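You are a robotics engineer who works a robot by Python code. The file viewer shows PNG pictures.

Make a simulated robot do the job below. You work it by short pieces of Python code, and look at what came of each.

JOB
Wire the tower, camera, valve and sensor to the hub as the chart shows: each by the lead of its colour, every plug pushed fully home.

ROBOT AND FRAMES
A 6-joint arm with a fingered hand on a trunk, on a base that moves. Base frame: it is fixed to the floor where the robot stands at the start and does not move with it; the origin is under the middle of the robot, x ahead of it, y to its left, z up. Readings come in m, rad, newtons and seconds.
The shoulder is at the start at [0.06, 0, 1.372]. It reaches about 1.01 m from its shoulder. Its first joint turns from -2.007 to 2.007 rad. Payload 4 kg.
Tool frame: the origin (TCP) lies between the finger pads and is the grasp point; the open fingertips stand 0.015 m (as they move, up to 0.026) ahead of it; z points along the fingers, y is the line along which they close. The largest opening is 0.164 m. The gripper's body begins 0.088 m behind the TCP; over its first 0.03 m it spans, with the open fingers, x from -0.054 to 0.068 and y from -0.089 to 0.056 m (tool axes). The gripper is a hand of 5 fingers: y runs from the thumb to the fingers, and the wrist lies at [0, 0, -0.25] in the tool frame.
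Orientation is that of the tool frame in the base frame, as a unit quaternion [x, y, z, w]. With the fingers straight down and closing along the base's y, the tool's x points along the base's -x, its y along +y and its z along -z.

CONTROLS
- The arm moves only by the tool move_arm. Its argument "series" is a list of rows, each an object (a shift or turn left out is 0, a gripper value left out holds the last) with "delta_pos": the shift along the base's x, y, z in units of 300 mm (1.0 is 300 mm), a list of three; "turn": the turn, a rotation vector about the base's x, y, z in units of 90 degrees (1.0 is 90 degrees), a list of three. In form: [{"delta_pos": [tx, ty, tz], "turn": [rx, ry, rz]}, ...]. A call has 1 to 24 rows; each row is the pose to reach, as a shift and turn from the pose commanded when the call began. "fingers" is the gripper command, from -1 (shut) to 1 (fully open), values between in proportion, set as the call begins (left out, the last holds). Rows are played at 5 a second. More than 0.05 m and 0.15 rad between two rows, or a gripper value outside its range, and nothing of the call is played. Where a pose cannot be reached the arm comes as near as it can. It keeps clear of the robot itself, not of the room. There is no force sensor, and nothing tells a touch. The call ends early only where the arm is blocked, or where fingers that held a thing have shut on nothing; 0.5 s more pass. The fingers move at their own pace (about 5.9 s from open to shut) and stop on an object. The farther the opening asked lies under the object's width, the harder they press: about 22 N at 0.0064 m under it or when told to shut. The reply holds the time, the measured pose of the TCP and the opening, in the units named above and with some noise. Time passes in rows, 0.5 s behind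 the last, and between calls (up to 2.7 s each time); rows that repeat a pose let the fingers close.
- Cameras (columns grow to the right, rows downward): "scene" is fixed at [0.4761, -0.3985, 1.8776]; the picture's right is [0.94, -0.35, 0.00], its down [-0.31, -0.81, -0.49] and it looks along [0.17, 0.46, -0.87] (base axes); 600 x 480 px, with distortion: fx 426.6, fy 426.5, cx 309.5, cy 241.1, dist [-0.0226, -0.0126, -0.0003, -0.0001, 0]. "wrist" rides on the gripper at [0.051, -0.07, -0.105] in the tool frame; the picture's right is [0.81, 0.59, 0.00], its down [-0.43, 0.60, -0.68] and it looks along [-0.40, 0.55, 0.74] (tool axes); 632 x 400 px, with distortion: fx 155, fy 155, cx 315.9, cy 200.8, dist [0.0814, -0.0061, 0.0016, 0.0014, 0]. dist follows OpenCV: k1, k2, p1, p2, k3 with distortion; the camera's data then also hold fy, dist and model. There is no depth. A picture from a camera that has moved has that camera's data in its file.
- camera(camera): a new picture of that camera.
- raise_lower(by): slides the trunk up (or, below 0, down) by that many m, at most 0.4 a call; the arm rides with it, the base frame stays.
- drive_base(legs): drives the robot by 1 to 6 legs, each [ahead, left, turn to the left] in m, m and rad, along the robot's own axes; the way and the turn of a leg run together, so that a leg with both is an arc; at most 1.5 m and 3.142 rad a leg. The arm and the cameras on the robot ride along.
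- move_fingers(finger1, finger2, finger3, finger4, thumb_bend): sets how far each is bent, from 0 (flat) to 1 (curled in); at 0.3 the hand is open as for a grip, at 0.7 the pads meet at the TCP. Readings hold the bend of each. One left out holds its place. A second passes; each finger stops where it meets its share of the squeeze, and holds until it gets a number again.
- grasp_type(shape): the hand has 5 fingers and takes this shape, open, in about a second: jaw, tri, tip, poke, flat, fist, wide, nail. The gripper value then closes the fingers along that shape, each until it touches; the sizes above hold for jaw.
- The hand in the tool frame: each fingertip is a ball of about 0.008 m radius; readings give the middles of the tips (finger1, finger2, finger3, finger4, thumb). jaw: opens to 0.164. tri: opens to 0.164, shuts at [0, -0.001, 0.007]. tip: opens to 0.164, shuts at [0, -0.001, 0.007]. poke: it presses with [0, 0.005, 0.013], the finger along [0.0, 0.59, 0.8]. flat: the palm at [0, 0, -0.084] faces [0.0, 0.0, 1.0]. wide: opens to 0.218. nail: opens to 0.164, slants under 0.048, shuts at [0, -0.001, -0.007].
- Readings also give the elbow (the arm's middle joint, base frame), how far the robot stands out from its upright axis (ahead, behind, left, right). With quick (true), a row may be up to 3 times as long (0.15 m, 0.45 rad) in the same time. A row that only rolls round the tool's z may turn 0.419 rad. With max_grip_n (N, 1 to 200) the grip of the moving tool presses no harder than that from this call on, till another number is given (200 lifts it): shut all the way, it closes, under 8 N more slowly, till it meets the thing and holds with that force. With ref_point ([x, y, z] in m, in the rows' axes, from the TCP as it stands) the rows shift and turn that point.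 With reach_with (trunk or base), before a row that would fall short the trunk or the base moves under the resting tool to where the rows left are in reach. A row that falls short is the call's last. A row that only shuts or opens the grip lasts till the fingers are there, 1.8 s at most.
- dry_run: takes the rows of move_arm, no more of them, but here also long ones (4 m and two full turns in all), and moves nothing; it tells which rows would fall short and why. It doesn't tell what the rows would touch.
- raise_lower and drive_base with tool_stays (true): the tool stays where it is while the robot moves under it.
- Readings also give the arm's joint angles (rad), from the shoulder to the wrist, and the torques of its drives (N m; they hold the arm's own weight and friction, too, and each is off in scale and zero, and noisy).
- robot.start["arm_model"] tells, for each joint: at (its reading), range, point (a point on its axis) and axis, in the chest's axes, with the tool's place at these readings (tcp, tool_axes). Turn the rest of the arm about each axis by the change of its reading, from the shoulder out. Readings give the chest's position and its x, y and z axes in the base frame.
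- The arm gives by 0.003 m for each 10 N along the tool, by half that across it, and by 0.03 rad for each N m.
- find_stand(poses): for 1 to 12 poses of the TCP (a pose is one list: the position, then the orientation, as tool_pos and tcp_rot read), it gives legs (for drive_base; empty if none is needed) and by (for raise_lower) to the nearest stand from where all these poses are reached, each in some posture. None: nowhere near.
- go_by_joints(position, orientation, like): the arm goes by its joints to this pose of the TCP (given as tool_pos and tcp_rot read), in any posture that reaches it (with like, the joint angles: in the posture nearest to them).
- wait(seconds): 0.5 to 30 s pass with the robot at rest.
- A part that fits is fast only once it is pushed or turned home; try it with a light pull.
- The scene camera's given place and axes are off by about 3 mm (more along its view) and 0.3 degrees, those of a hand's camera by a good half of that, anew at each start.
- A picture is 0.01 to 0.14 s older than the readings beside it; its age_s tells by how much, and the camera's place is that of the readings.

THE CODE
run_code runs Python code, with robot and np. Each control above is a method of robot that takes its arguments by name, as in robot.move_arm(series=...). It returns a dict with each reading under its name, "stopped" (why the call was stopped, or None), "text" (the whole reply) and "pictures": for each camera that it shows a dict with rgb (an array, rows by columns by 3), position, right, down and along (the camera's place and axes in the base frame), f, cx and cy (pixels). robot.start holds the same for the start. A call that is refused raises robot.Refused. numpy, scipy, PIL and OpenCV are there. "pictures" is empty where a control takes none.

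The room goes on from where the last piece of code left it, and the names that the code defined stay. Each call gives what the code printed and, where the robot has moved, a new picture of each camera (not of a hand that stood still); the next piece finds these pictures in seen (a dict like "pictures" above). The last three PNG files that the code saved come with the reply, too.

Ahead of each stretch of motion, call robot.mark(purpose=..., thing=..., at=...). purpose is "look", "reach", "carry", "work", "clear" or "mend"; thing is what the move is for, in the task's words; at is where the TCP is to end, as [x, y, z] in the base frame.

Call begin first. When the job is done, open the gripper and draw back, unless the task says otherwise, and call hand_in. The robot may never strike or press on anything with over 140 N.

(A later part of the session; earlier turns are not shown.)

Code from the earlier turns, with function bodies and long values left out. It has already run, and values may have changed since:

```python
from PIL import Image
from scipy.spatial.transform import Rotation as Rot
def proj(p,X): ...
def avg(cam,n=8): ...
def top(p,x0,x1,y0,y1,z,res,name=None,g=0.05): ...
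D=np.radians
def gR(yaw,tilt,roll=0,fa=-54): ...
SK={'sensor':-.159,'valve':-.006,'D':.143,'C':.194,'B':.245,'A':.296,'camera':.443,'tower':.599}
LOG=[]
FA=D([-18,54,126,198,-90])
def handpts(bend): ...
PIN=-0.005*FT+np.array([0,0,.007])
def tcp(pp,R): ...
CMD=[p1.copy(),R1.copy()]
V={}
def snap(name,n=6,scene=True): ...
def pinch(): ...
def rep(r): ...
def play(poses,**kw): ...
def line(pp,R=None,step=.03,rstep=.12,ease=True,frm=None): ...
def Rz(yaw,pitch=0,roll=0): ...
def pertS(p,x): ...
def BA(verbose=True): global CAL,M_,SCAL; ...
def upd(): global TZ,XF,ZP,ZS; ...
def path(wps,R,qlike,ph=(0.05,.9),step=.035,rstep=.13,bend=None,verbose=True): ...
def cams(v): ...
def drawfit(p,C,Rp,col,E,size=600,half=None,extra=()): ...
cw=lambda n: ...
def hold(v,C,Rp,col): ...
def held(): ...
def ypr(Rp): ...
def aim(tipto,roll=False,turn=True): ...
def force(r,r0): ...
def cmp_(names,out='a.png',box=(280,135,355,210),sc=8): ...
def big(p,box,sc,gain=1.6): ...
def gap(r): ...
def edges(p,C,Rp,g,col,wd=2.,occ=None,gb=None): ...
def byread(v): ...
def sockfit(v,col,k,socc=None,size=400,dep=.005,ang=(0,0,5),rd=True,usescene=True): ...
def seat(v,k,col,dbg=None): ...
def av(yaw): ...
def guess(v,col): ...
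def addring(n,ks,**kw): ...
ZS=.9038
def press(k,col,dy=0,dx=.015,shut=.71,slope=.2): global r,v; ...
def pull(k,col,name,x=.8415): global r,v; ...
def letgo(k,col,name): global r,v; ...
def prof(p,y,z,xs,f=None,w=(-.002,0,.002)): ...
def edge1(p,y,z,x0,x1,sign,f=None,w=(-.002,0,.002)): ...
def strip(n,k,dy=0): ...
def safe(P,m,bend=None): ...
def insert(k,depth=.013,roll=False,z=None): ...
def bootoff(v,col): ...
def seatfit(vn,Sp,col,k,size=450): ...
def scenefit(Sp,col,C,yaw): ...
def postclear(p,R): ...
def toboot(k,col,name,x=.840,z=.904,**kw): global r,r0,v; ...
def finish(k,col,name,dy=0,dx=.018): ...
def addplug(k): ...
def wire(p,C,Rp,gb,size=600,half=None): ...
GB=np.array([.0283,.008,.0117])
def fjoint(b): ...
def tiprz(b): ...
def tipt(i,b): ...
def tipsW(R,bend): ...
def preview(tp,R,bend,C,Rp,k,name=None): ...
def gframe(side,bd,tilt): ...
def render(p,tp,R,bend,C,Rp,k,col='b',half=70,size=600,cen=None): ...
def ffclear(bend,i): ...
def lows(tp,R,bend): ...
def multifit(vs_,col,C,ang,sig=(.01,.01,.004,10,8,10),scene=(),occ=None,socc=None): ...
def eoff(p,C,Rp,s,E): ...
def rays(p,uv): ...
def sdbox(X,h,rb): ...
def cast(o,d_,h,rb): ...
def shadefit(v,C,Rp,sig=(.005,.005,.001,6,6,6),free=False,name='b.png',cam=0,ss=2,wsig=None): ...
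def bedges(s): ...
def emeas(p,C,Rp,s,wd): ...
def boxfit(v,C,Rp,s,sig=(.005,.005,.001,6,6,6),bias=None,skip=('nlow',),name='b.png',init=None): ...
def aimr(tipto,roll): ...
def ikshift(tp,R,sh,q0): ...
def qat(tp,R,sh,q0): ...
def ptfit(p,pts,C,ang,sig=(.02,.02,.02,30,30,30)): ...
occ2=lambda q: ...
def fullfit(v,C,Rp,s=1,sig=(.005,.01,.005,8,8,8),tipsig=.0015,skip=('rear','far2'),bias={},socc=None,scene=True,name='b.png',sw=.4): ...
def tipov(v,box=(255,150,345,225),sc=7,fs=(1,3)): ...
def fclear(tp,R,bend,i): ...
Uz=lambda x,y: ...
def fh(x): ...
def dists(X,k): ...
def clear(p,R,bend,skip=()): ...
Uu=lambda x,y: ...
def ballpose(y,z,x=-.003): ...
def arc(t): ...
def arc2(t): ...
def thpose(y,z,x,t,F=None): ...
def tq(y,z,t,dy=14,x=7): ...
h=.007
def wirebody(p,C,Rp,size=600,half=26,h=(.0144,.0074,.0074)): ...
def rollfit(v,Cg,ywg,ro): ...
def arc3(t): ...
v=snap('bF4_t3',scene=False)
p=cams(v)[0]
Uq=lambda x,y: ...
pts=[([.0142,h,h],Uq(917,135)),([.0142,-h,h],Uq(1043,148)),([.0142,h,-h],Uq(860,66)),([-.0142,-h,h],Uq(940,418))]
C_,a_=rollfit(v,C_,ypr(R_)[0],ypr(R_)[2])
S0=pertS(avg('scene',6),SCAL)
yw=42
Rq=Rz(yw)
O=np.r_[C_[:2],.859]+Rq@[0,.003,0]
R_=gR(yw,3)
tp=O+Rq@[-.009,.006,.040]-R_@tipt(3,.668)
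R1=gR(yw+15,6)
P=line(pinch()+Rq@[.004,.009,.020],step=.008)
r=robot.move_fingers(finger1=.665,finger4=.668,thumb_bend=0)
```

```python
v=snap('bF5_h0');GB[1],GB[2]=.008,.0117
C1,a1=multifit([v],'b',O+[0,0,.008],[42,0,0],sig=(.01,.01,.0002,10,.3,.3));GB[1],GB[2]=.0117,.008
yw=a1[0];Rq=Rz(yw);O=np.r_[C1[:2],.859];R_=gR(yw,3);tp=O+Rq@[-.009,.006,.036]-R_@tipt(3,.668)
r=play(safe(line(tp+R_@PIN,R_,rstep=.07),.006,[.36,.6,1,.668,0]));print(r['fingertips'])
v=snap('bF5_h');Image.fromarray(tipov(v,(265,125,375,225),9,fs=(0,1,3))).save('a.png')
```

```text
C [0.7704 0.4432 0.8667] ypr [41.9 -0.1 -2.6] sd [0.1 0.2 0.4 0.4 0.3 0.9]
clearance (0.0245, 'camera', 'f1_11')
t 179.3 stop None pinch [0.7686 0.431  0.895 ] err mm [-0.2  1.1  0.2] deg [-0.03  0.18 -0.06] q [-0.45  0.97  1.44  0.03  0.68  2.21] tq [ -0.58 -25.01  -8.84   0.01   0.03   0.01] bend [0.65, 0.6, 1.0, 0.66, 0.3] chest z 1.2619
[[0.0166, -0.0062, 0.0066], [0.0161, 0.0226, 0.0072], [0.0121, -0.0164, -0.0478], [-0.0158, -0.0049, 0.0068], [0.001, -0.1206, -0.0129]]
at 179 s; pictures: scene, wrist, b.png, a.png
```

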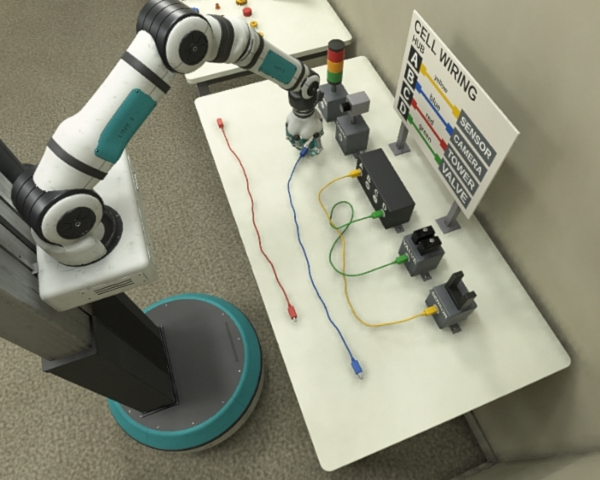

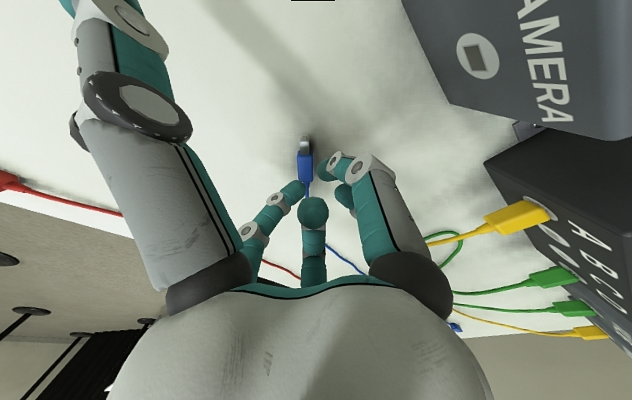

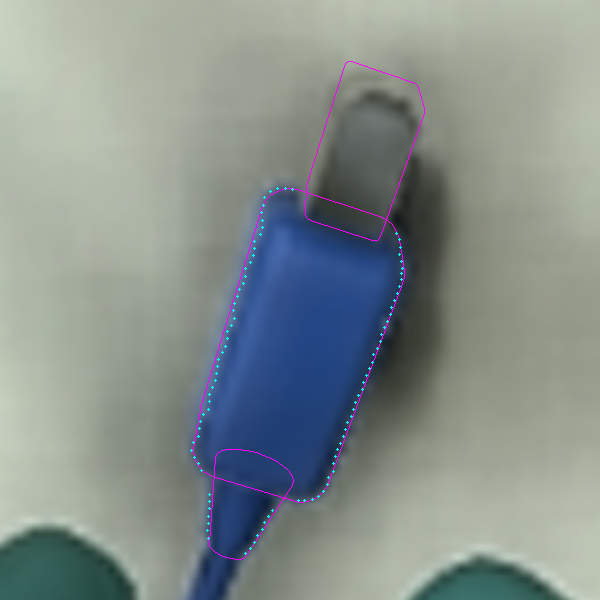

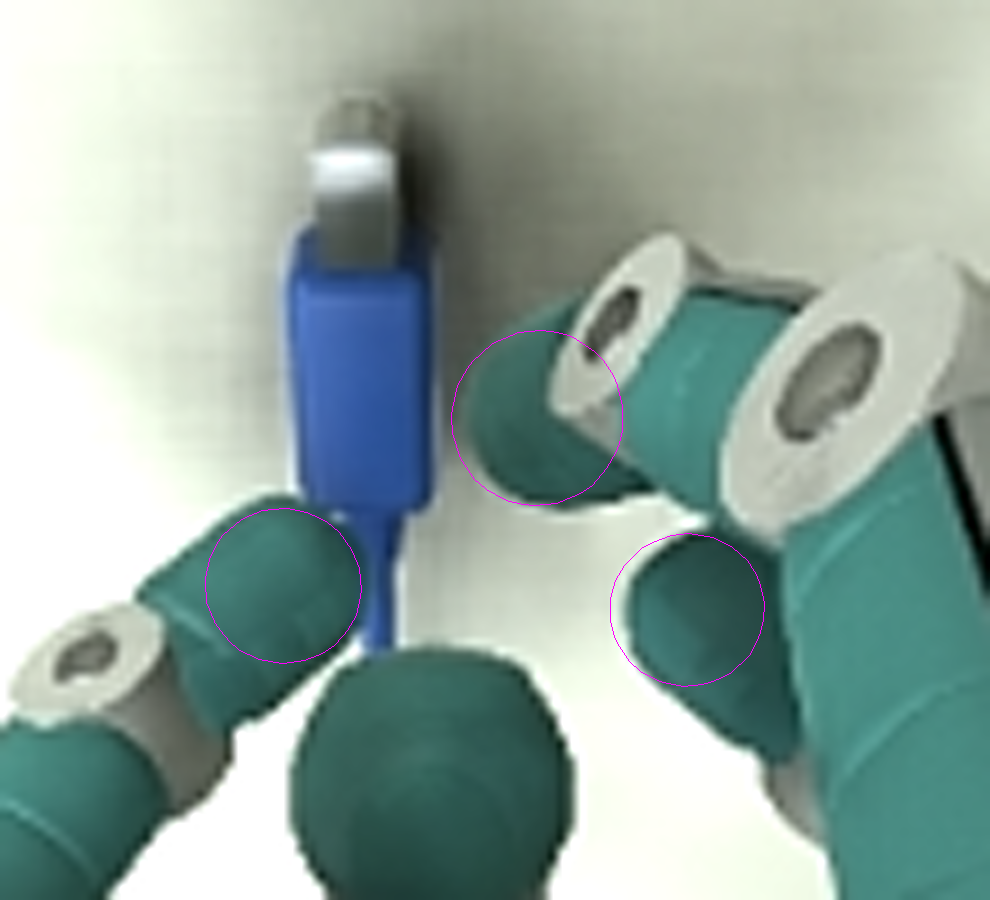

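```python
r=robot.move_fingers(finger1=.682);rep(r);FT=np.array(r['fingertips']);print(FT)
print('f1 from f4',((FT[0]-FT[3])@gR(0,3).T*1e3).round(1))
v=snap('bF5_h2',scene=False);GB[1],GB[2]=.008,.0117
C1,a1=multifit([V['bF5_h0'],v],'b',C1,[42,0,0],sig=(.01,.01,.0005,10,.3,.3));GB[1],GB[2]=.0117,.008
Image.fromarray(tipov(v,(265,125,375,225),9,fs=(0,1,3))).save('a.png')
```

```text
t 180.2 stop None pinch [0.7686 0.431  0.895 ] err mm [-0.2  1.3  0.3] deg [-0.03  0.18 -0.06] q [-0.45  0.97  1.44  0.03  0.68  2.21] tq [ -0.07 -25.32  -8.56   0.09  -0.07  -0.01] bend [0.68, 0.6, 1.0, 0.66, 0.14] chest z 1.2619
[[ 0.0117 -0.0035  0.0073]
 [ 0.0161  0.0226  0.0072]
 [ 0.0121 -0.0164 -0.0478]
 [-0.0158 -0.0049  0.0068]
 [-0.0004 -0.1249 -0.0174]]
f1 from f4 [ 15.  -23.1   0.3]
C [0.7702 0.4432 0.8668] ypr [42.   0.1 -1.3] sd [0.1 0.1 0.3 0.2 0.3 0.6]
at 180 s; pictures: scene, wrist, b.png, a.png
```

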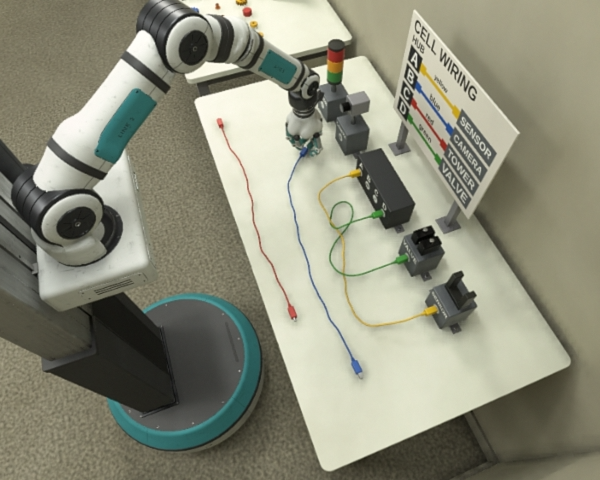

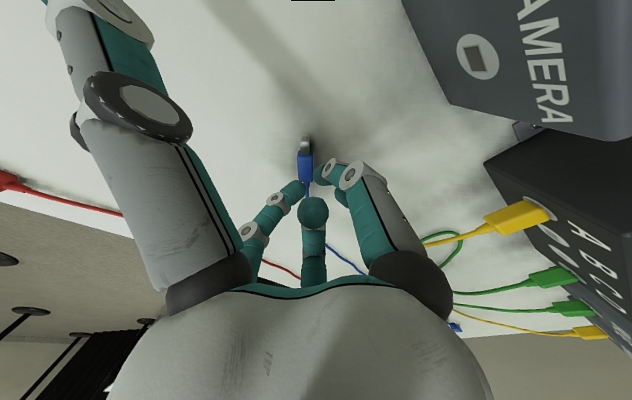

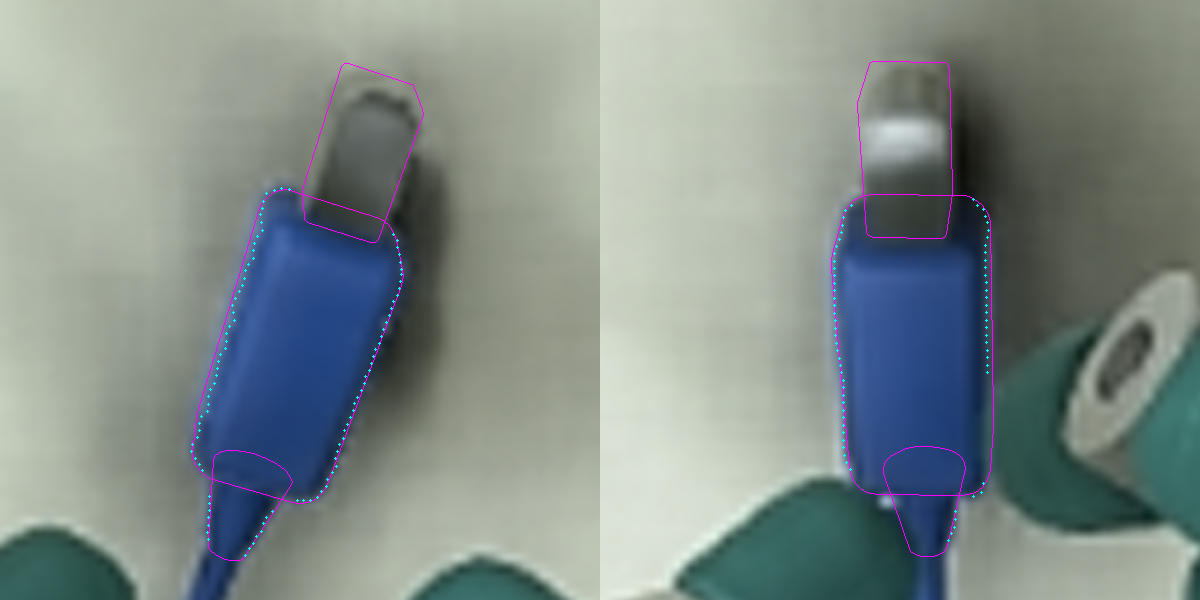

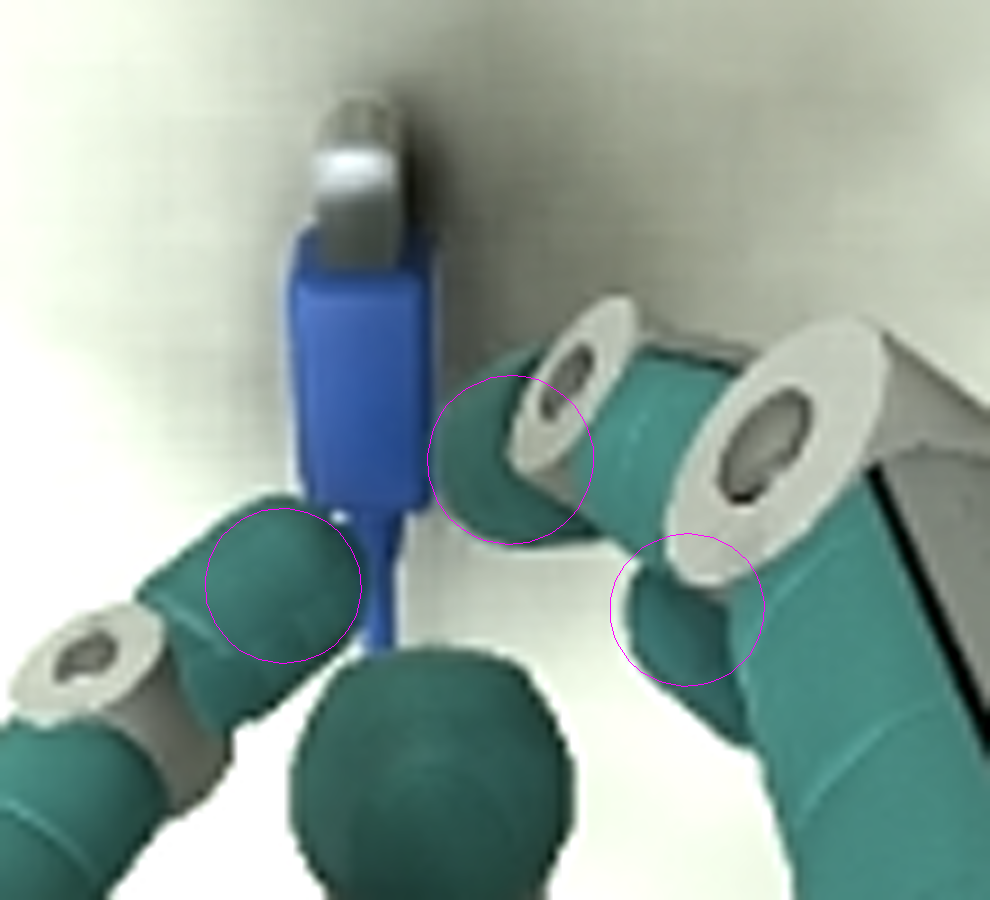

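```python
yw=42;Rq=Rz(yw);O=np.r_[C1[:2],.859];BB=[.682,.6,1,.66,0]
def fq(i,x,y,z,t,dy=0):
    R_=gR(yw+dy,t);return (O+Rq@np.array([x,y,z])*1e-3-R_@FT[i],R_)
P=[fq(3,-8,y,z,t,d_) for y,z,t,d_ in[(5.5,31,5,1),(5.5,27,7,2),(5.5,24.5,8,2),(5.7,23.2,8,2),(8,23.1,8,2),(11,23.2,8,2),(14,23.1,8,2),(17,22.8,8,2),(20,22.7,9,2)]]
r0=r;r=play(safe(P,.01,BB));print(r['fingertips'],force(r,r0))
v=snap('bF5_t1',scene=False);Image.fromarray(np.hstack([big(V['bF5_h2'],(280,130,350,205),8,1.3),big(v,(280,130,350,205),8,1.3)])).save('a.png')
```

```text
clearance (0.0473, 'lens', 'cam')
t 182.5 stop None pinch [0.762  0.4417 0.8816] err mm [-0.1  0.  -0.7] deg [0.12 0.27 0.01] q [-0.45  0.95  1.54  0.11  0.51  2.11] tq [ -0.14 -24.81  -8.01   0.01  -0.06   0.03] bend [0.68, 0.6, 1.0, 0.64, 0.12] chest z 1.2619
[[0.0117, -0.0035, 0.0073], [0.0161, 0.0226, 0.0072], [0.0121, -0.0164, -0.0478], [-0.018, -0.0059, 0.0087], [-0.0004, -0.1249, -0.0174]] [ 0.0928 -0.137  -1.159 ]
at 183 s; pictures: scene, wrist, a.png
```

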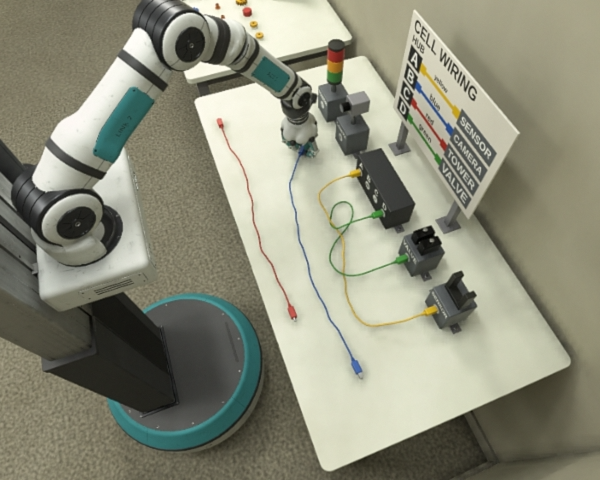

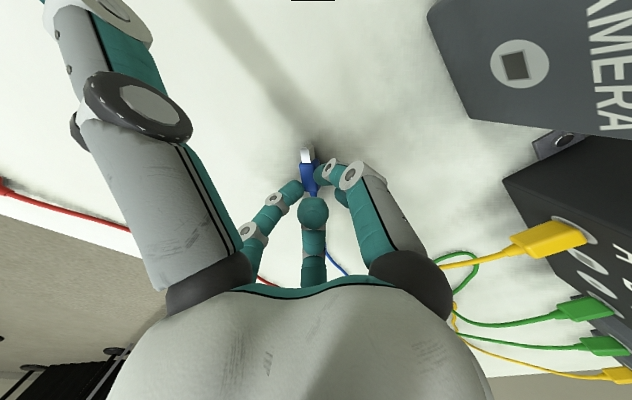

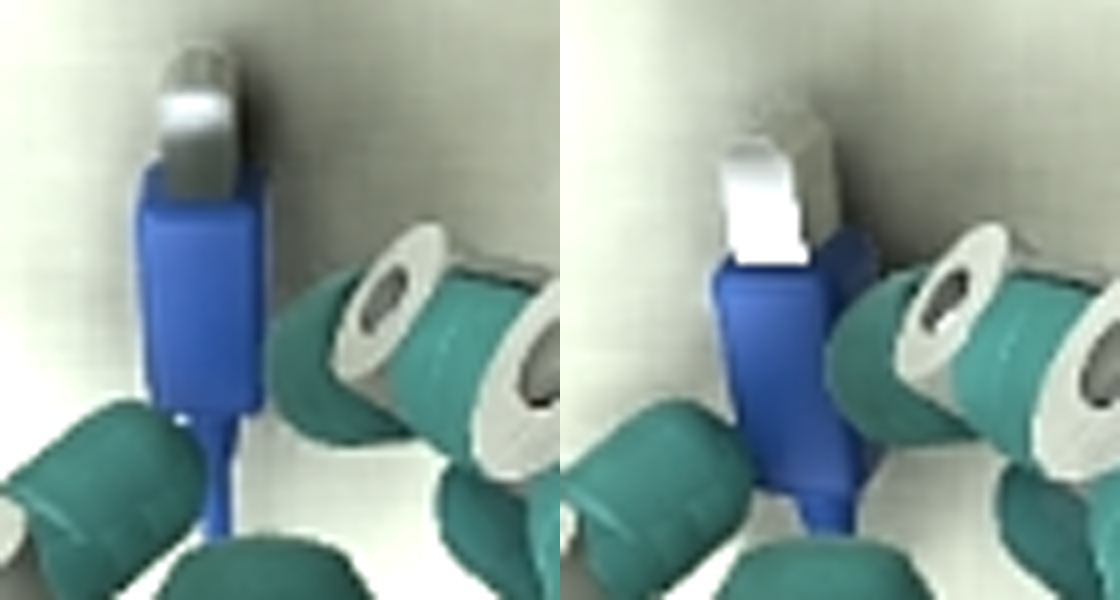

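```python
def rollfit(v,Cg,ywg,ro,sr=15):
    GB[1],GB[2]=.008,.0117;p=cams(v)[0];T=np.array(v['r']['fingertips'])@v['R'].T+v['tp'];U=proj(p,T[[0,3]]);oc=lambda q:np.hypot(*(U-q).T).min()<12 or (q[0]>U[0,0] and abs(q[1]-U[0,1])<13)
    try:
        for it in range(2):
            zc=.859+.008*(np.cos(D(ro))+abs(np.sin(D(ro))));Cg,a_=multifit([v],'b',np.r_[Cg[:2],zc],[ywg,0,ro],sig=(.01,.01,.0003,10,.3,sr),occ=oc);ywg,ro=a_[0],a_[2]
        Image.fromarray(np.hstack([np.array(Image.open('b.png')),wirebody(p,Cg,Rz(*a_),600)])).save('b.png')
    finally: GB[1],GB[2]=.0117,.008
    print('centre',((Cg-O)@Rq*1e3).round(1),'f1,f2,f4 in plug frame',((T[[0,1,3]]-Cg)@Rz(*a_)*1e3).round(1).tolist());return Cg,a_
p=cams(v)[0];Uq=lambda x,y:(280+(x-560+.5)/8-.5,130+(y+.5)/8-.5)
pts=[([.0142,h,h],Uq(717,272)),([.0142,-h,h],Uq(822,281)),([.0142,-h,-h],Uq(872,232)),([-.0142,-h,h],Uq(850,492))]
C_,R_=ptfit(p,pts,O+Rq@[0,.008,.0108],[44,0,-30],sig=(.01,.01,.0002,10,.2,20))
C_,a_=rollfit(v,C_,ypr(R_)[0],ypr(R_)[2],2)
```

```text
[  0.7667   0.4494   0.8698  49.9719   0.0209 -22.9865] [-1.3 -0.5  0.5 -1.   0.4 -0.3  0.4  2.3]
C [0.7663 0.4493 0.8692] ypr [ 50.2  -0.  -21.6] sd [0.2 0.1 0.4 0.3 0.3 1.6]
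C [0.7663 0.4493 0.8692] ypr [ 50.2  -0.  -21.2] sd [0.1 0.1 0.3 0.3 0.3 1.5]
centre [ 1.2  7.1 10.2] f1,f2,f4 in plug frame [[5.1, -15.0, 9.6], [-15.2, -29.6, 0.9], [-7.2, 11.5, 15.8]]
at 183 s; pictures: b.png
```

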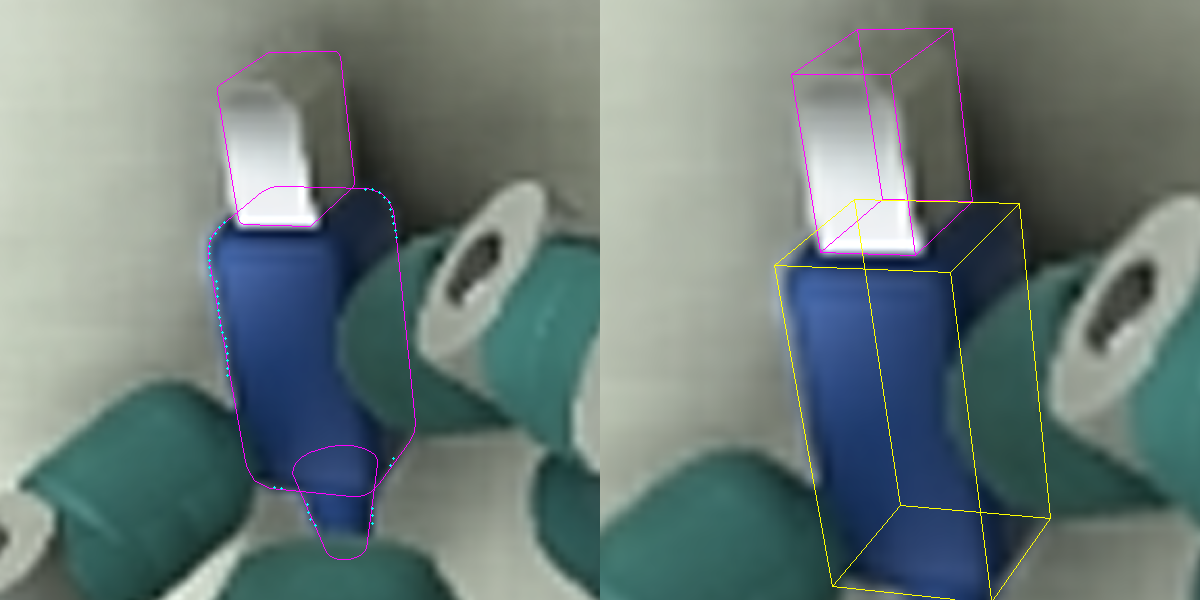

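```python
Rp=Rz(*a_);piv=C_+Rp@[0,.008,-.008];ax=Rp[:,0];P=[]
for a,dz in((2,.0006),(7,.001),(12,.001),(17,.001),(22,.001)):
    Q=Rot.from_rotvec(-ax*D(a)).as_matrix();P.append((piv+Q@(CMD[0]-piv)-[0,0,dz],Q@CMD[1]))
FT=np.array(r['fingertips']);print(((FT@P[-1][1].T+P[-1][0])[:,2]-.859).round(4),qat(*P[-1],[0,0,0],r['joint angles']))
r=play(safe(P,.01,BB));print(r['fingertips'],force(r,r0))
v=snap('bF5_t2',scene=False);Image.fromarray(np.hstack([big(V['bF5_t1'],(280,130,350,205),8,1.3),big(v,(280,130,350,205),8,1.3)])).save('a.png')
C_,a_=rollfit(v,piv+Q@(C_-piv),a_[0],a_[2]-22,4)
```

```text
[0.0274 0.0311 0.0768 0.0138 0.0365] X0.012
clearance (0.0655, 'lens', 'cam')
t 184.1 stop None pinch [0.7551 0.4474 0.8812] err mm [ 2.1 -1.2  2.4] deg [1.12 2.02 0.05] q [-0.61  0.93  1.64 -0.78  0.44  3.02] tq [  0.08 -24.24  -7.75  -0.14   0.11  -0.01] bend [0.68, 0.6, 1.0, 0.65, 0.11] chest z 1.2619
[[0.0111, -0.0044, 0.0062], [0.0161, 0.0226, 0.0072], [0.0121, -0.0164, -0.0478], [-0.0166, -0.0052, 0.0066], [0.0002, -0.1249, -0.0178]] [ 0.5747 -0.8499 -1.5251]
C [0.7625 0.4556 0.8703] ypr [ 55.   -0.  -18.4] sd [0.2 0.2 0.3 0.3 0.3 1.1]
C [0.7626 0.4554 0.8693] ypr [ 55.5  -0.1 -21.1] sd [0.2 0.3 0.4 0.3 0.3 1.1]
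centre [ 2.5 14.1 10.3] f1,f2,f4 in plug frame [[2.5, -11.8, 14.5], [-19.6, -27.8, 11.4], [-8.2, 13.6, 11.6]]
at 184 s; pictures: scene, wrist, a.png, b.png
```

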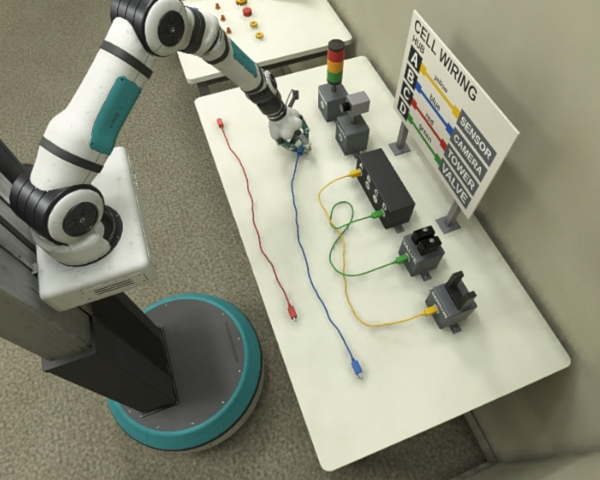

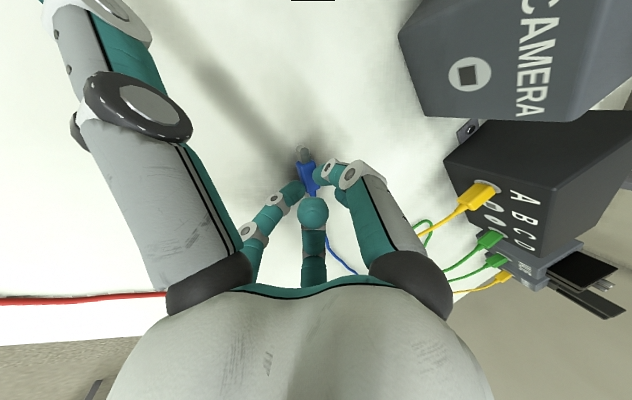

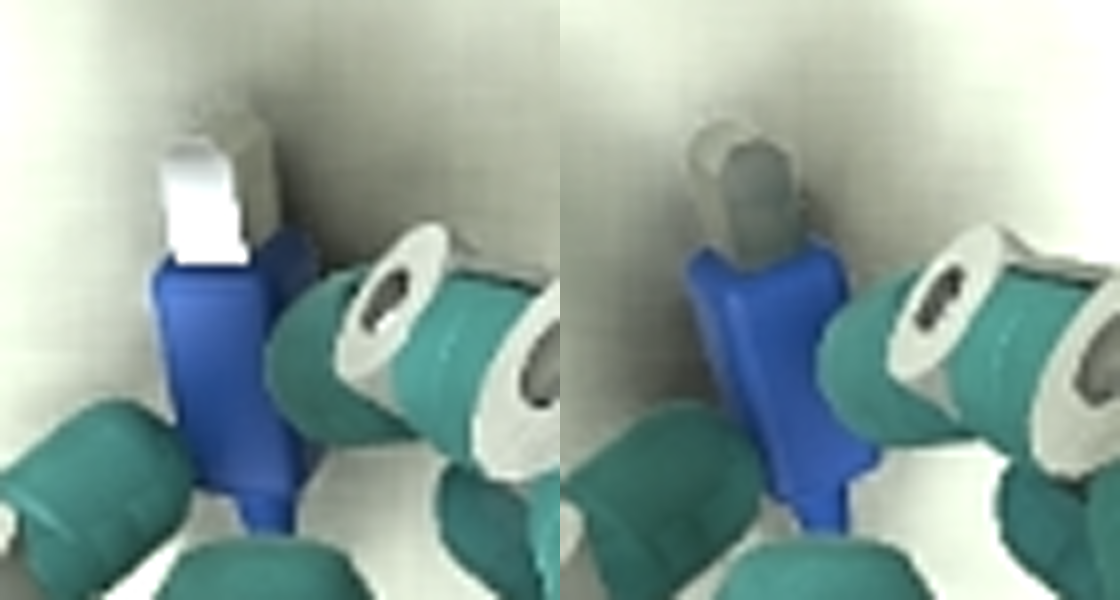

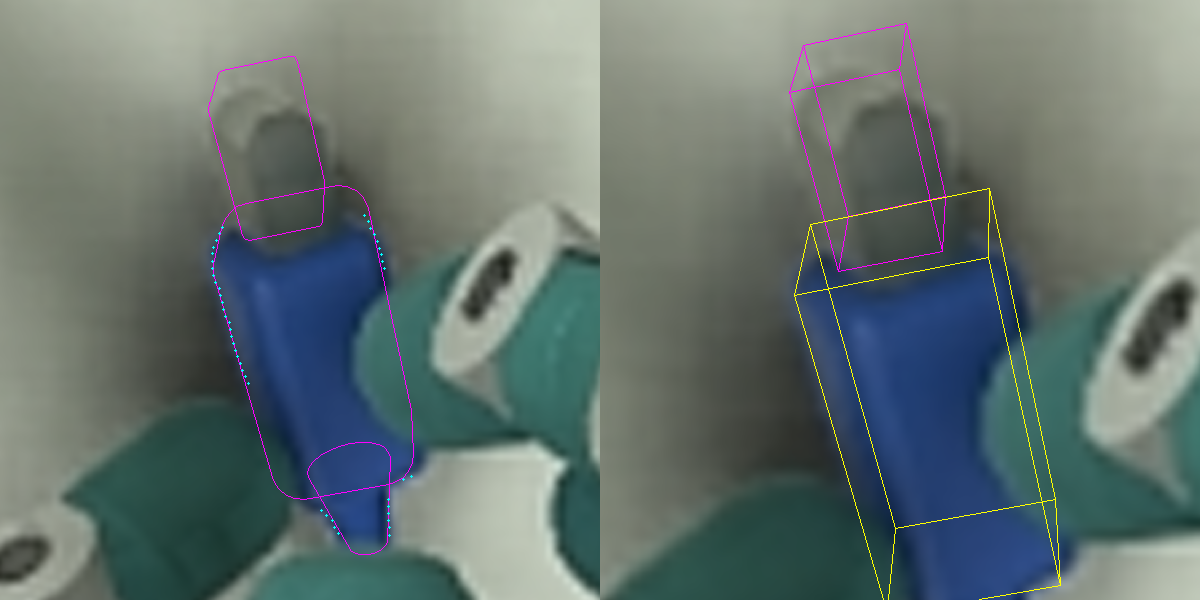

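```python
print(r['text'][-420:])
def fpts(i,tip,ex=0):
    r_=tip[0]*np.cos(FA[i])+tip[1]*np.sin(FA[i]);Pf_,x=fjoint(np.array([r_,tip[2]]));Q=Pf_(x);o=[]
    for j,rad in enumerate([.0115,.0105,.0085]):
        for t in np.linspace(0,1,6): q=Q[j]*(1-t)+Q[j+1]*t;o.append([q[0]*np.cos(FA[i]),q[0]*np.sin(FA[i]),q[1],rad+ex])
    return np.array(o)
_hp=handpts if 'OVR' not in globals() else _hp
OVR={}
def handpts(bend):
    P,N=_hp(bend);P=P.copy()
    for i,q in OVR.items(): P[18*i:18*i+18]=q
    return P,N
OVR[4]=fpts(4,[-.0007,-.0102,.0007],.001)
for tilt in(45,52):
  for th,bb,off in((8,[0,.665,1,.665,0],[.007,0,-.0045]),(20,[0,.705,1,.635,0],[.007,.004,-.002])):
    for pi,er in((0,0),(-6,2),(-10,4)):
        R0=gR(0,tilt);Ch=PIN+R0.T@off;Rh=R0.T@Rz(0,0,-th);Rp=Rz(0,pi,-90+er);R=Rp@Rh.T;tp=np.array([XF+.008,SK['camera'],ZS])-Rp[:,0]*GB[0]-R@Ch
        print(tilt,th,pi,er,clear(tp,R,bb)[:4],[qat(tp,R,sh,[-.7,1.3,0,1.3,1.6,-1.3,.7]) for sh in([0,0,0],[0,.12,0])])
OVR.clear()
```

```text
0.435, 3.018]
joint torques: [0.08, -24.24, 0.63, -7.75, -0.14, 0.11, -0.01]
elbow: [0.457, 0.3337, 1.4461]
joints allow a turn about the tool's z of: [0.0, -5.934]
trunk travel left (down, up): [-0.79, 0.2]
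robot x, y, heading: [0.1517, 0.1591, -0.003]
stands out: [0.65, 0.311, 0.431, 0.308]
chest position: [0.1501, 0.1609, 1.2619]
chest axes: [[1.0, -0.0013, -0.0017], [0.0013, 1.0, -0.0022], [0.0017, 0.0022, 1.0]]
45 8 0 0 [(-0.0035, 'table', 'f4_5'), (0.011, 'camera', 'f5_11'), (0.0202, 'tower', 'f1_8'), (0.0297, 'lamp', 'f1_11')] ['X0.019', [-0.62, 1.44, 1.22, 1.47, -1.4, 0.56]]
45 8 -6 2 [(0.0065, 'table', 'f4_5'), (0.012, 'camera', 'f5_11'), (0.0219, 'tower', 'cam'), (0.0299, 'lamp', 'f1_9')] ['X0.000', [-0.62, 1.37, 1.28, 1.52, -1.32, 0.48]]
45 8 -10 4 [(0.0123, 'camera', 'f5_11'), (0.0139, 'table', 'f4_5'), (0.0186, 'tower', 'cam'), (0.0307, 'lamp', 'f1_8')] [[-0.76, 1.5, 0.88, 1.75, -1.37, 0.19], [-0.61, 1.32, 1.31, 1.57, -1.26, 0.43]]
45 20 0 0 [(0.0043, 'table', 'f4_5'), (0.0107, 'camera', 'f5_11'), (0.0262, 'camhead', 'f1_17'), (0.0268, 'tower', 'cam')] [[-0.76, 1.48, 0.96, 1.69, -1.35, 0.47], [-0.6, 1.31, 1.35, 1.49, -1.26, 0.71]]
45 20 -6 2 [(0.0104, 'camera', 'f5_11'), (0.0146, 'table', 'f4_5'), (0.0227, 'camhead', 'f1_17'), (0.0247, 'tower', 'cam')] [[-0.75, 1.41, 1.01, 1.76, -1.28, 0.39], [-0.59, 1.25, 1.39, 1.56, -1.17, 0.61]]
45 20 -10 4 [(0.0097, 'camera', 'f5_11'), (0.0192, 'camhead', 'f1_17'), (0.0202, 'table', 'f4_11'), (0.0252, 'tower', 'cam')] [[-0.73, 1.37, 1.03, 1.83, -1.23, 0.33], [-0.58, 1.21, 1.4, 1.62, -1.11, 0.54]]
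52 8 0 0 [(-0.0043, 'table', 'f4_5'), (0.0146, 'camera', 'f5_17'), (0.0241, 'tower', 'f1_10'), (0.0307, 'lamp', 'f1_11')] ['X0.001', [-0.61, 1.4, 1.35, 1.32, -1.37, 0.67]]
52 8 -6 2 [(0.0059, 'table', 'f4_5'), (0.0147, 'camera', 'f5_17'), (0.027, 'tower', 'f1_9'), (0.0299, 'lamp', 'f1_11')] [[-0.76, 1.47, 1.04, 1.57, -1.33, 0.37], [-0.61, 1.32, 1.41, 1.37, -1.28, 0.6]]
52 8 -10 4 [(0.0134, 'table', 'f4_5'), (0.0145, 'camera', 'f5_17'), (0.0305, 'tower', 'f1_8'), (0.0313, 'lamp', 'f1_11')] [[-0.76, 1.41, 1.08, 1.62, -1.27, 0.33], [-0.6, 1.27, 1.44, 1.41, -1.2, 0.55]]
52 20 0 0 [(0.0023, 'table', 'f4_5'), (0.0146, 'camera', 'f5_17'), (0.0322, 'camhead', 'f1_17'), (0.0421, 'lens', 'f1_17')] [[-0.76, 1.42, 1.12, 1.54, -1.29, 0.61], [-0.59, 1.29, 1.46, 1.33, -1.24, 0.83]]
52 20 -6 2 [(0.0128, 'table', 'f4_5'), (0.014, 'camera', 'f5_17'), (0.0286, 'camhead', 'f1_17'), (0.0387, 'lens', 'f1_17')] [[-0.74, 1.35, 1.17, 1.61, -1.21, 0.53], [-0.58, 1.22, 1.5, 1.39, -1.14, 0.75]]
52 20 -10 4 [(0.0133, 'camera', 'f5_17'), (0.0194, 'table', 'f4_11'), (0.025, 'camhead', 'f1_17'), (0.0365, 'lens', 'f1_17')] [[-0.73, 1.31, 1.19, 1.67, -1.15, 0.47], [-0.57, 1.18, 1.52, 1.44, -1.07, 0.69]]
at 184 s; pictures: none, as the robot has not moved
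```

```python
Cg=np.array([.7645,.4535,.867]);yw=55;TL=49;Rk=gR(yw,TL,7);BB=[0,.675,1,.605,.64]
robot.mark(purpose='reach',thing='blue plug for the camera',at=tcp(Cg+[0,0,.005]-av(yw)*.007,Rk).tolist())
pp=Cg-av(yw)*.018+[0,0,.030]
P=path([pinch()+[-.001,0,.012],[.750,.441,.905],pp],Rk,[-.35,.9,0,1.95,2.2,.7,-.1],ph=(.12,1),bend=[.68,.6,1,.65,0],step=.008)
safe(P,.008,[.68,.6,1,.65,0]);print([clear(p_,R_,BB,skip=('table',))[0] for p_,R_ in P])
```

```text
[0.755 0.447 0.886] yaw 31 pitch -33 [-0.61  0.93  1.63 -0.73  0.46  2.95] (0.0939, 'camera', 'f1_5') 0.014
[0.755 0.447 0.889] yaw 34 pitch -36 [-0.59  0.92  1.6  -0.55  0.47  2.75] (0.0904, 'camera', 'f1_5') 0.0178
[0.754 0.447 0.891] yaw 38 pitch -37 [-0.56  0.92  1.58 -0.35  0.49  2.54] (0.0869, 'camera', 'f1_5') 0.0214
[0.754 0.447 0.893] yaw 42 pitch -38 [-0.52  0.92  1.57 -0.16  0.51  2.32] (0.0833, 'lens', 'body-0.10') 0.0248
[0.754 0.447 0.895] yaw 47 pitch -37 [-0.48  0.92  1.56  0.04  0.52  2.11] (0.0775, 'lens', 'body-0.10') 0.0284
[0.753 0.446 0.898] yaw 52 pitch -35 [-0.44  0.92  1.56  0.23  0.54  1.89] (0.0734, 'lens', 'body-0.10') 0.0292
[0.752 0.445 0.9  ] yaw 56 pitch -32 [-0.4   0.91  1.57  0.43  0.55  1.68] (0.0667, 'lens', 'cam') 0.029
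[0.751 0.444 0.902] yaw 58 pitch -28 [-0.35  0.91  1.6   0.62  0.57  1.46] (0.0606, 'lens', 'cam') 0.0289
[0.751 0.443 0.903] yaw 60 pitch -23 [-0.32  0.91  1.63  0.82  0.58  1.25] (0.058, 'lens', 'cam') 0.0289
[0.75  0.442 0.904] yaw 60 pitch -18 [-0.28  0.91  1.66  1.01  0.6   1.04] (0.0595, 'lens', 'cam') 0.0288
[0.75  0.441 0.905] yaw 60 pitch -12 [-0.25  0.91  1.71  1.21  0.62  0.82] (0.0647, 'lens', 'cam') 0.0286
[0.75  0.44  0.905] yaw 59 pitch -8 [-0.24  0.92  1.75  1.4   0.63  0.61] (0.0726, 'lens', 'cam') 0.0283
[0.751 0.44  0.904] yaw 58 pitch -3 [-0.22  0.92  1.8   1.59  0.65  0.4 ] (0.0823, 'lens', 'cam') 0.0278
[0.752 0.439 0.902] yaw 56 pitch -0 [-0.22  0.92  1.84  1.77  0.66  0.2 ] (0.092, 'plugA', 'f2_5') 0.0271
[0.753 0.439 0.9  ] yaw 55 pitch 2 [-0.23  0.92  1.88  1.93  0.67  0.03] (0.0922, 'plugA', 'f2_5') 0.026
[0.754 0.439 0.897] yaw 55 pitch 4 [-0.24  0.93  1.9   2.05  0.68 -0.1 ] (0.0924, 'plugA', 'f2_5') 0.0244
16 rows; end [-0.24  0.93  1.9   2.05  0.68 -0.1 ] min clear (0.058, 'lens', 'cam') (0.014, 'table', 'f4_17')
clearance (0.058, 'lens', 'cam')
[(0.0165, 'camera', 'f1_17'), (0.0137, 'camera', 'f1_17'), (0.0113, 'camera', 'f1_17'), (0.0094, 'camera', 'f1_17'), (0.0082, 'camera', 'f1_17'), (0.0075, 'camera', 'f1_17'), (0.0074, 'camera', 'f1_17'), (0.0079, 'camera', 'f1_17'), (0.0089, 'camera', 'f1_17'), (0.0102, 'camera', 'f1_17'), (0.0121, 'camera', 'f1_17'), (0.016, 'camera', 'f1_17'), (0.0215, 'camera', 'f1_17'), (0.0276, 'camera', 'f1_17'), (0.0331, 'camera', 'f1_17'), (0.0343, 'lens', 'f1_17')]
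at 184 s; pictures: none, as the robot has not moved
```

```python
P=path([pinch()+[-.002,0,.013],[.738,.438,.906],pp],Rk,[-.35,.9,0,1.95,2.2,.7,-.1],ph=(.15,1),bend=[.68,.6,1,.65,0],step=.008,verbose=False)
print([clear(p_,R_,BB,skip=('table',))[0][0] for p_,R_ in P])
r=play(safe(P[:5],.008,[.68,.6,1,.65,0]))
if np.linalg.norm(np.array(r['tool_pos'])-CMD[0])<.0025:
    r=robot.move_fingers(finger1=0,finger2=.675,finger4=.605,thumb_bend=.64);rep(r)
    r=play(safe(P[5:],.008,BB));print(r['fingertips'])
    v=snap('bF6_h');Image.fromarray(tipov(v,(265,125,375,225),9,fs=(1,3,4))).save('a.png')
```

```text
17 rows; end [-0.24  0.93  1.9   2.05  0.68 -0.1 ] min clear (0.0673, 'lens', 'cam') (0.014, 'table', 'f4_17')
[0.0174, 0.0163, 0.0142, 0.0129, 0.0129, 0.014, 0.0159, 0.0179, 0.0197, 0.0211, 0.022, 0.0229, 0.0249, 0.0281, 0.032, 0.0352, 0.0343]
clearance (0.0854, 'lens', 'body-0.10')
t 185.9 stop None pinch [0.7491 0.4454 0.8989] err mm [1.1 0.3 0. ] deg [1.13 2.07 0.02] q [-0.49  0.9   1.57 -0.02  0.54  2.17] tq [ -0.01 -24.97  -8.31   0.06  -0.21   0.01] bend [0.68, 0.6, 1.0, 0.65, 0.11] chest z 1.2619
t 187.1 stop None pinch [0.7491 0.4454 0.8989] err mm [1.3 0.  0. ] deg [1.12 1.95 0.13] q [-0.49  0.9   1.57 -0.02  0.54  2.17] tq [  0.08 -24.5   -8.07   0.05  -0.19  -0.03] bend [0.49, 0.67, 1.0, 0.6, 0.57] chest z 1.2619
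clearance (0.0132, 'camera', 'f1_17')
t 190.0 stop None pinch [0.7542 0.4388 0.897 ] err mm [ 0.9 -0.2  0.4] deg [0.55 1.37 1.6 ] q [-0.23  0.93  1.88  1.96  0.69 -0.03] tq [ -0.26 -22.46  -5.86   0.35   0.99  -0.02] bend [0.0, 0.67, 1.0, 0.6, 0.65] chest z 1.2613
[[0.1113, -0.0359, -0.0102], [0.0076, 0.0117, 0.0065], [0.0121, -0.0164, -0.0478], [-0.027, -0.0087, 0.0074], [0.0, -0.0159, 0.0017]]
at 190 s; pictures: scene, wrist, a.png
```

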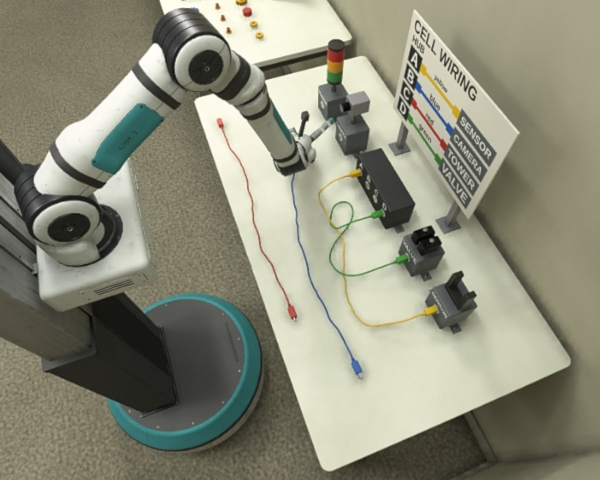

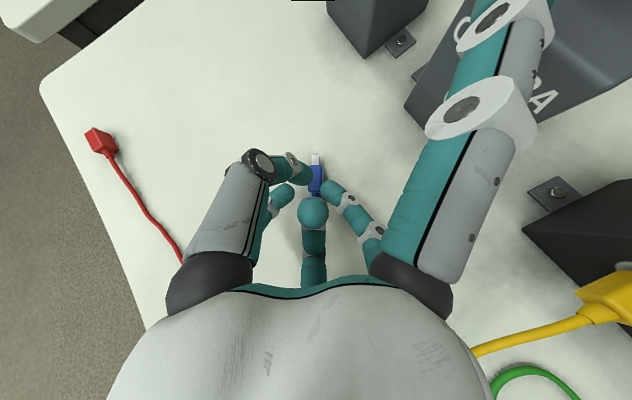

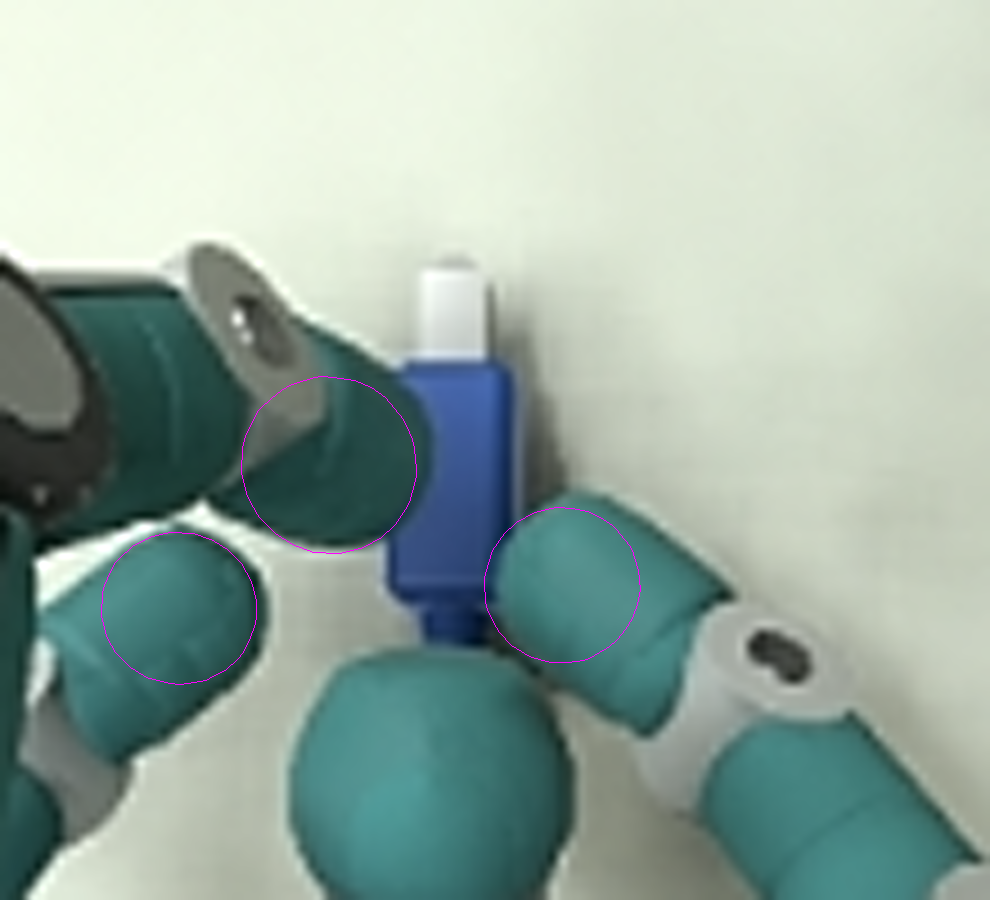

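```python
obs_=[(LOG[-3],P[4]),(LOG[-2],P[4]),(LOG[-1],P[-1]),(LOG[-1],P[-1])]
Es=np.array([Rot.from_matrix(R_.T@Rot.from_quat(r_['tcp_rot']).as_matrix()).as_rotvec() for r_,(p_,R_) in obs_]);print(np.degrees(Es).round(2))
CMD[1]=CMD[1]@Rot.from_rotvec(Es.mean(0)).as_matrix();CMD[0]=CMD[0]+[.0011,.0002,-.0002]
v=snap('bF6_h');GB[1],GB[2]=.008,.0117
def tipocc(v,rad=13):
    p=cams(v)[0];T=np.array(v['r']['fingertips'])@v['R'].T+v['tp'];U=proj(p,T[[0,1,3,4]]);return lambda q:(np.hypot(*(U-q).T)-[rad,10,10,rad]).min()<0
C1,a1=multifit([v],'b',Cg,[55,0,0],sig=(.01,.01,.0002,10,.3,.3),occ=tipocc(v))
```

```text
[[ 0.92 -2.16  0.21]
 [ 0.93 -2.05  0.1 ]
 [ 0.81 -2.02  0.06]
 [ 0.81 -2.02  0.06]]
C [0.7638 0.4532 0.8672] ypr [50.9  0.  -0.3] sd [0.2 0.3 0.3 1.2 0.3 0.5]
at 190 s; pictures: b.png
```

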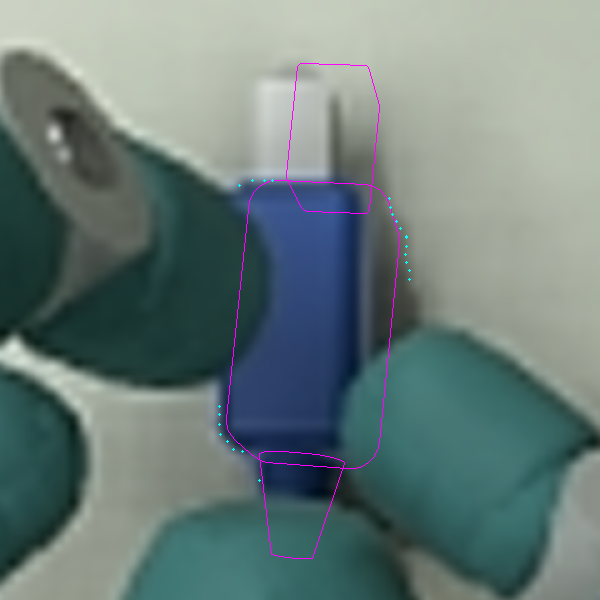

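```python
p=cams(v)[0];Uq=lambda x,y:(265+(x+.5)/9-.5,125+(y+.5)/9-.5)
pts=[([.0145,-.0072,.0075],Uq(511,365)),([-.0143,.0072,.0075],Uq(393,590)),([.0151,.004,.0058],Uq(419,361)),([.0151,-.004,.0058],Uq(487,361)),([.026,.004,.0058],Uq(421,269)),([.026,-.004,.0058],Uq(488,269)),([-.019,0,.002],Uq(452,630))]
C1,Rp1=ptfit(p,pts,Cg,[55,0,0],sig=(.01,.01,.0001,10,.1,.1));Image.fromarray(wirebody(p,C1,Rp1)).save('c.png')
yw=ypr(Rp1)[0];Rq=Rz(yw);O=np.r_[C1[:2],.859];FT=np.array(r['fingertips']);Rk=gR(yw-3,TL,7)
f2=lambda x,y,z:(O+Rq@np.array([x,y,z])*1e-3-Rk@FT[1],Rk)
print(((FT@CMD[1].T+CMD[0]-O)@Rq*1e3).round(1)[[1,3,4]],((FT@Rk.T+f2(-6,-18.5,11.6)[0]-O)@Rq*1e3).round(1)[[1,3,4]])
r0=r;r=play(safe([f2(-14,-17,32),f2(-9,-19,24),f2(-6.5,-19,17),f2(-6,-18.7,13),f2(-6,-18.5,11.6)],.01,BB));print(force(r,r0),r['fingertips'])
v=snap('bF6_low',scene=False);Image.fromarray(np.hstack([tipov(v,(275,140,350,215),8,fs=(1,3,4)),wirebody(cams(v)[0],C1,Rp1)])).save('a.png')
```

```text
[ 0.7626  0.4544  0.867  55.6713 -0.0002  0.0022] [-0.1 -1.7 -0.9  0.7  0.5 -0.4 -0.2 -0.8  0.4  0.6 -0.1  0.1  0.3  1.5]
[[-17.1 -15.3  36.2]
 [-19.6  24.7  38.7]
 [ -9.3   4.4  55.9]] [[ -6.  -18.5  11.6]
 [ -5.7  21.7  13. ]
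 [  3.1   1.2  30.8]]
clearance (0.0172, 'camera', 'f1_17')
t 191.4 stop None pinch [0.7644 0.4472 0.8719] err mm [ 0.4 -0.7  0.4] deg [-0.06 -0.01  0.21] q [-0.26  1.    1.85  2.13  0.67 -0.14] tq [  0.21 -22.65  -6.01   0.21   1.03   0.04] bend [0.0, 0.67, 1.0, 0.6, 0.65] chest z 1.2613
[-0.8847 -0.9343  1.1998] [[0.1113, -0.0359, -0.0102], [0.0076, 0.0117, 0.0065], [0.0121, -0.0164, -0.0478], [-0.027, -0.0087, 0.0074], [0.0, -0.0139, 0.0003]]
at 191 s; pictures: scene, wrist, c.png, a.png
```

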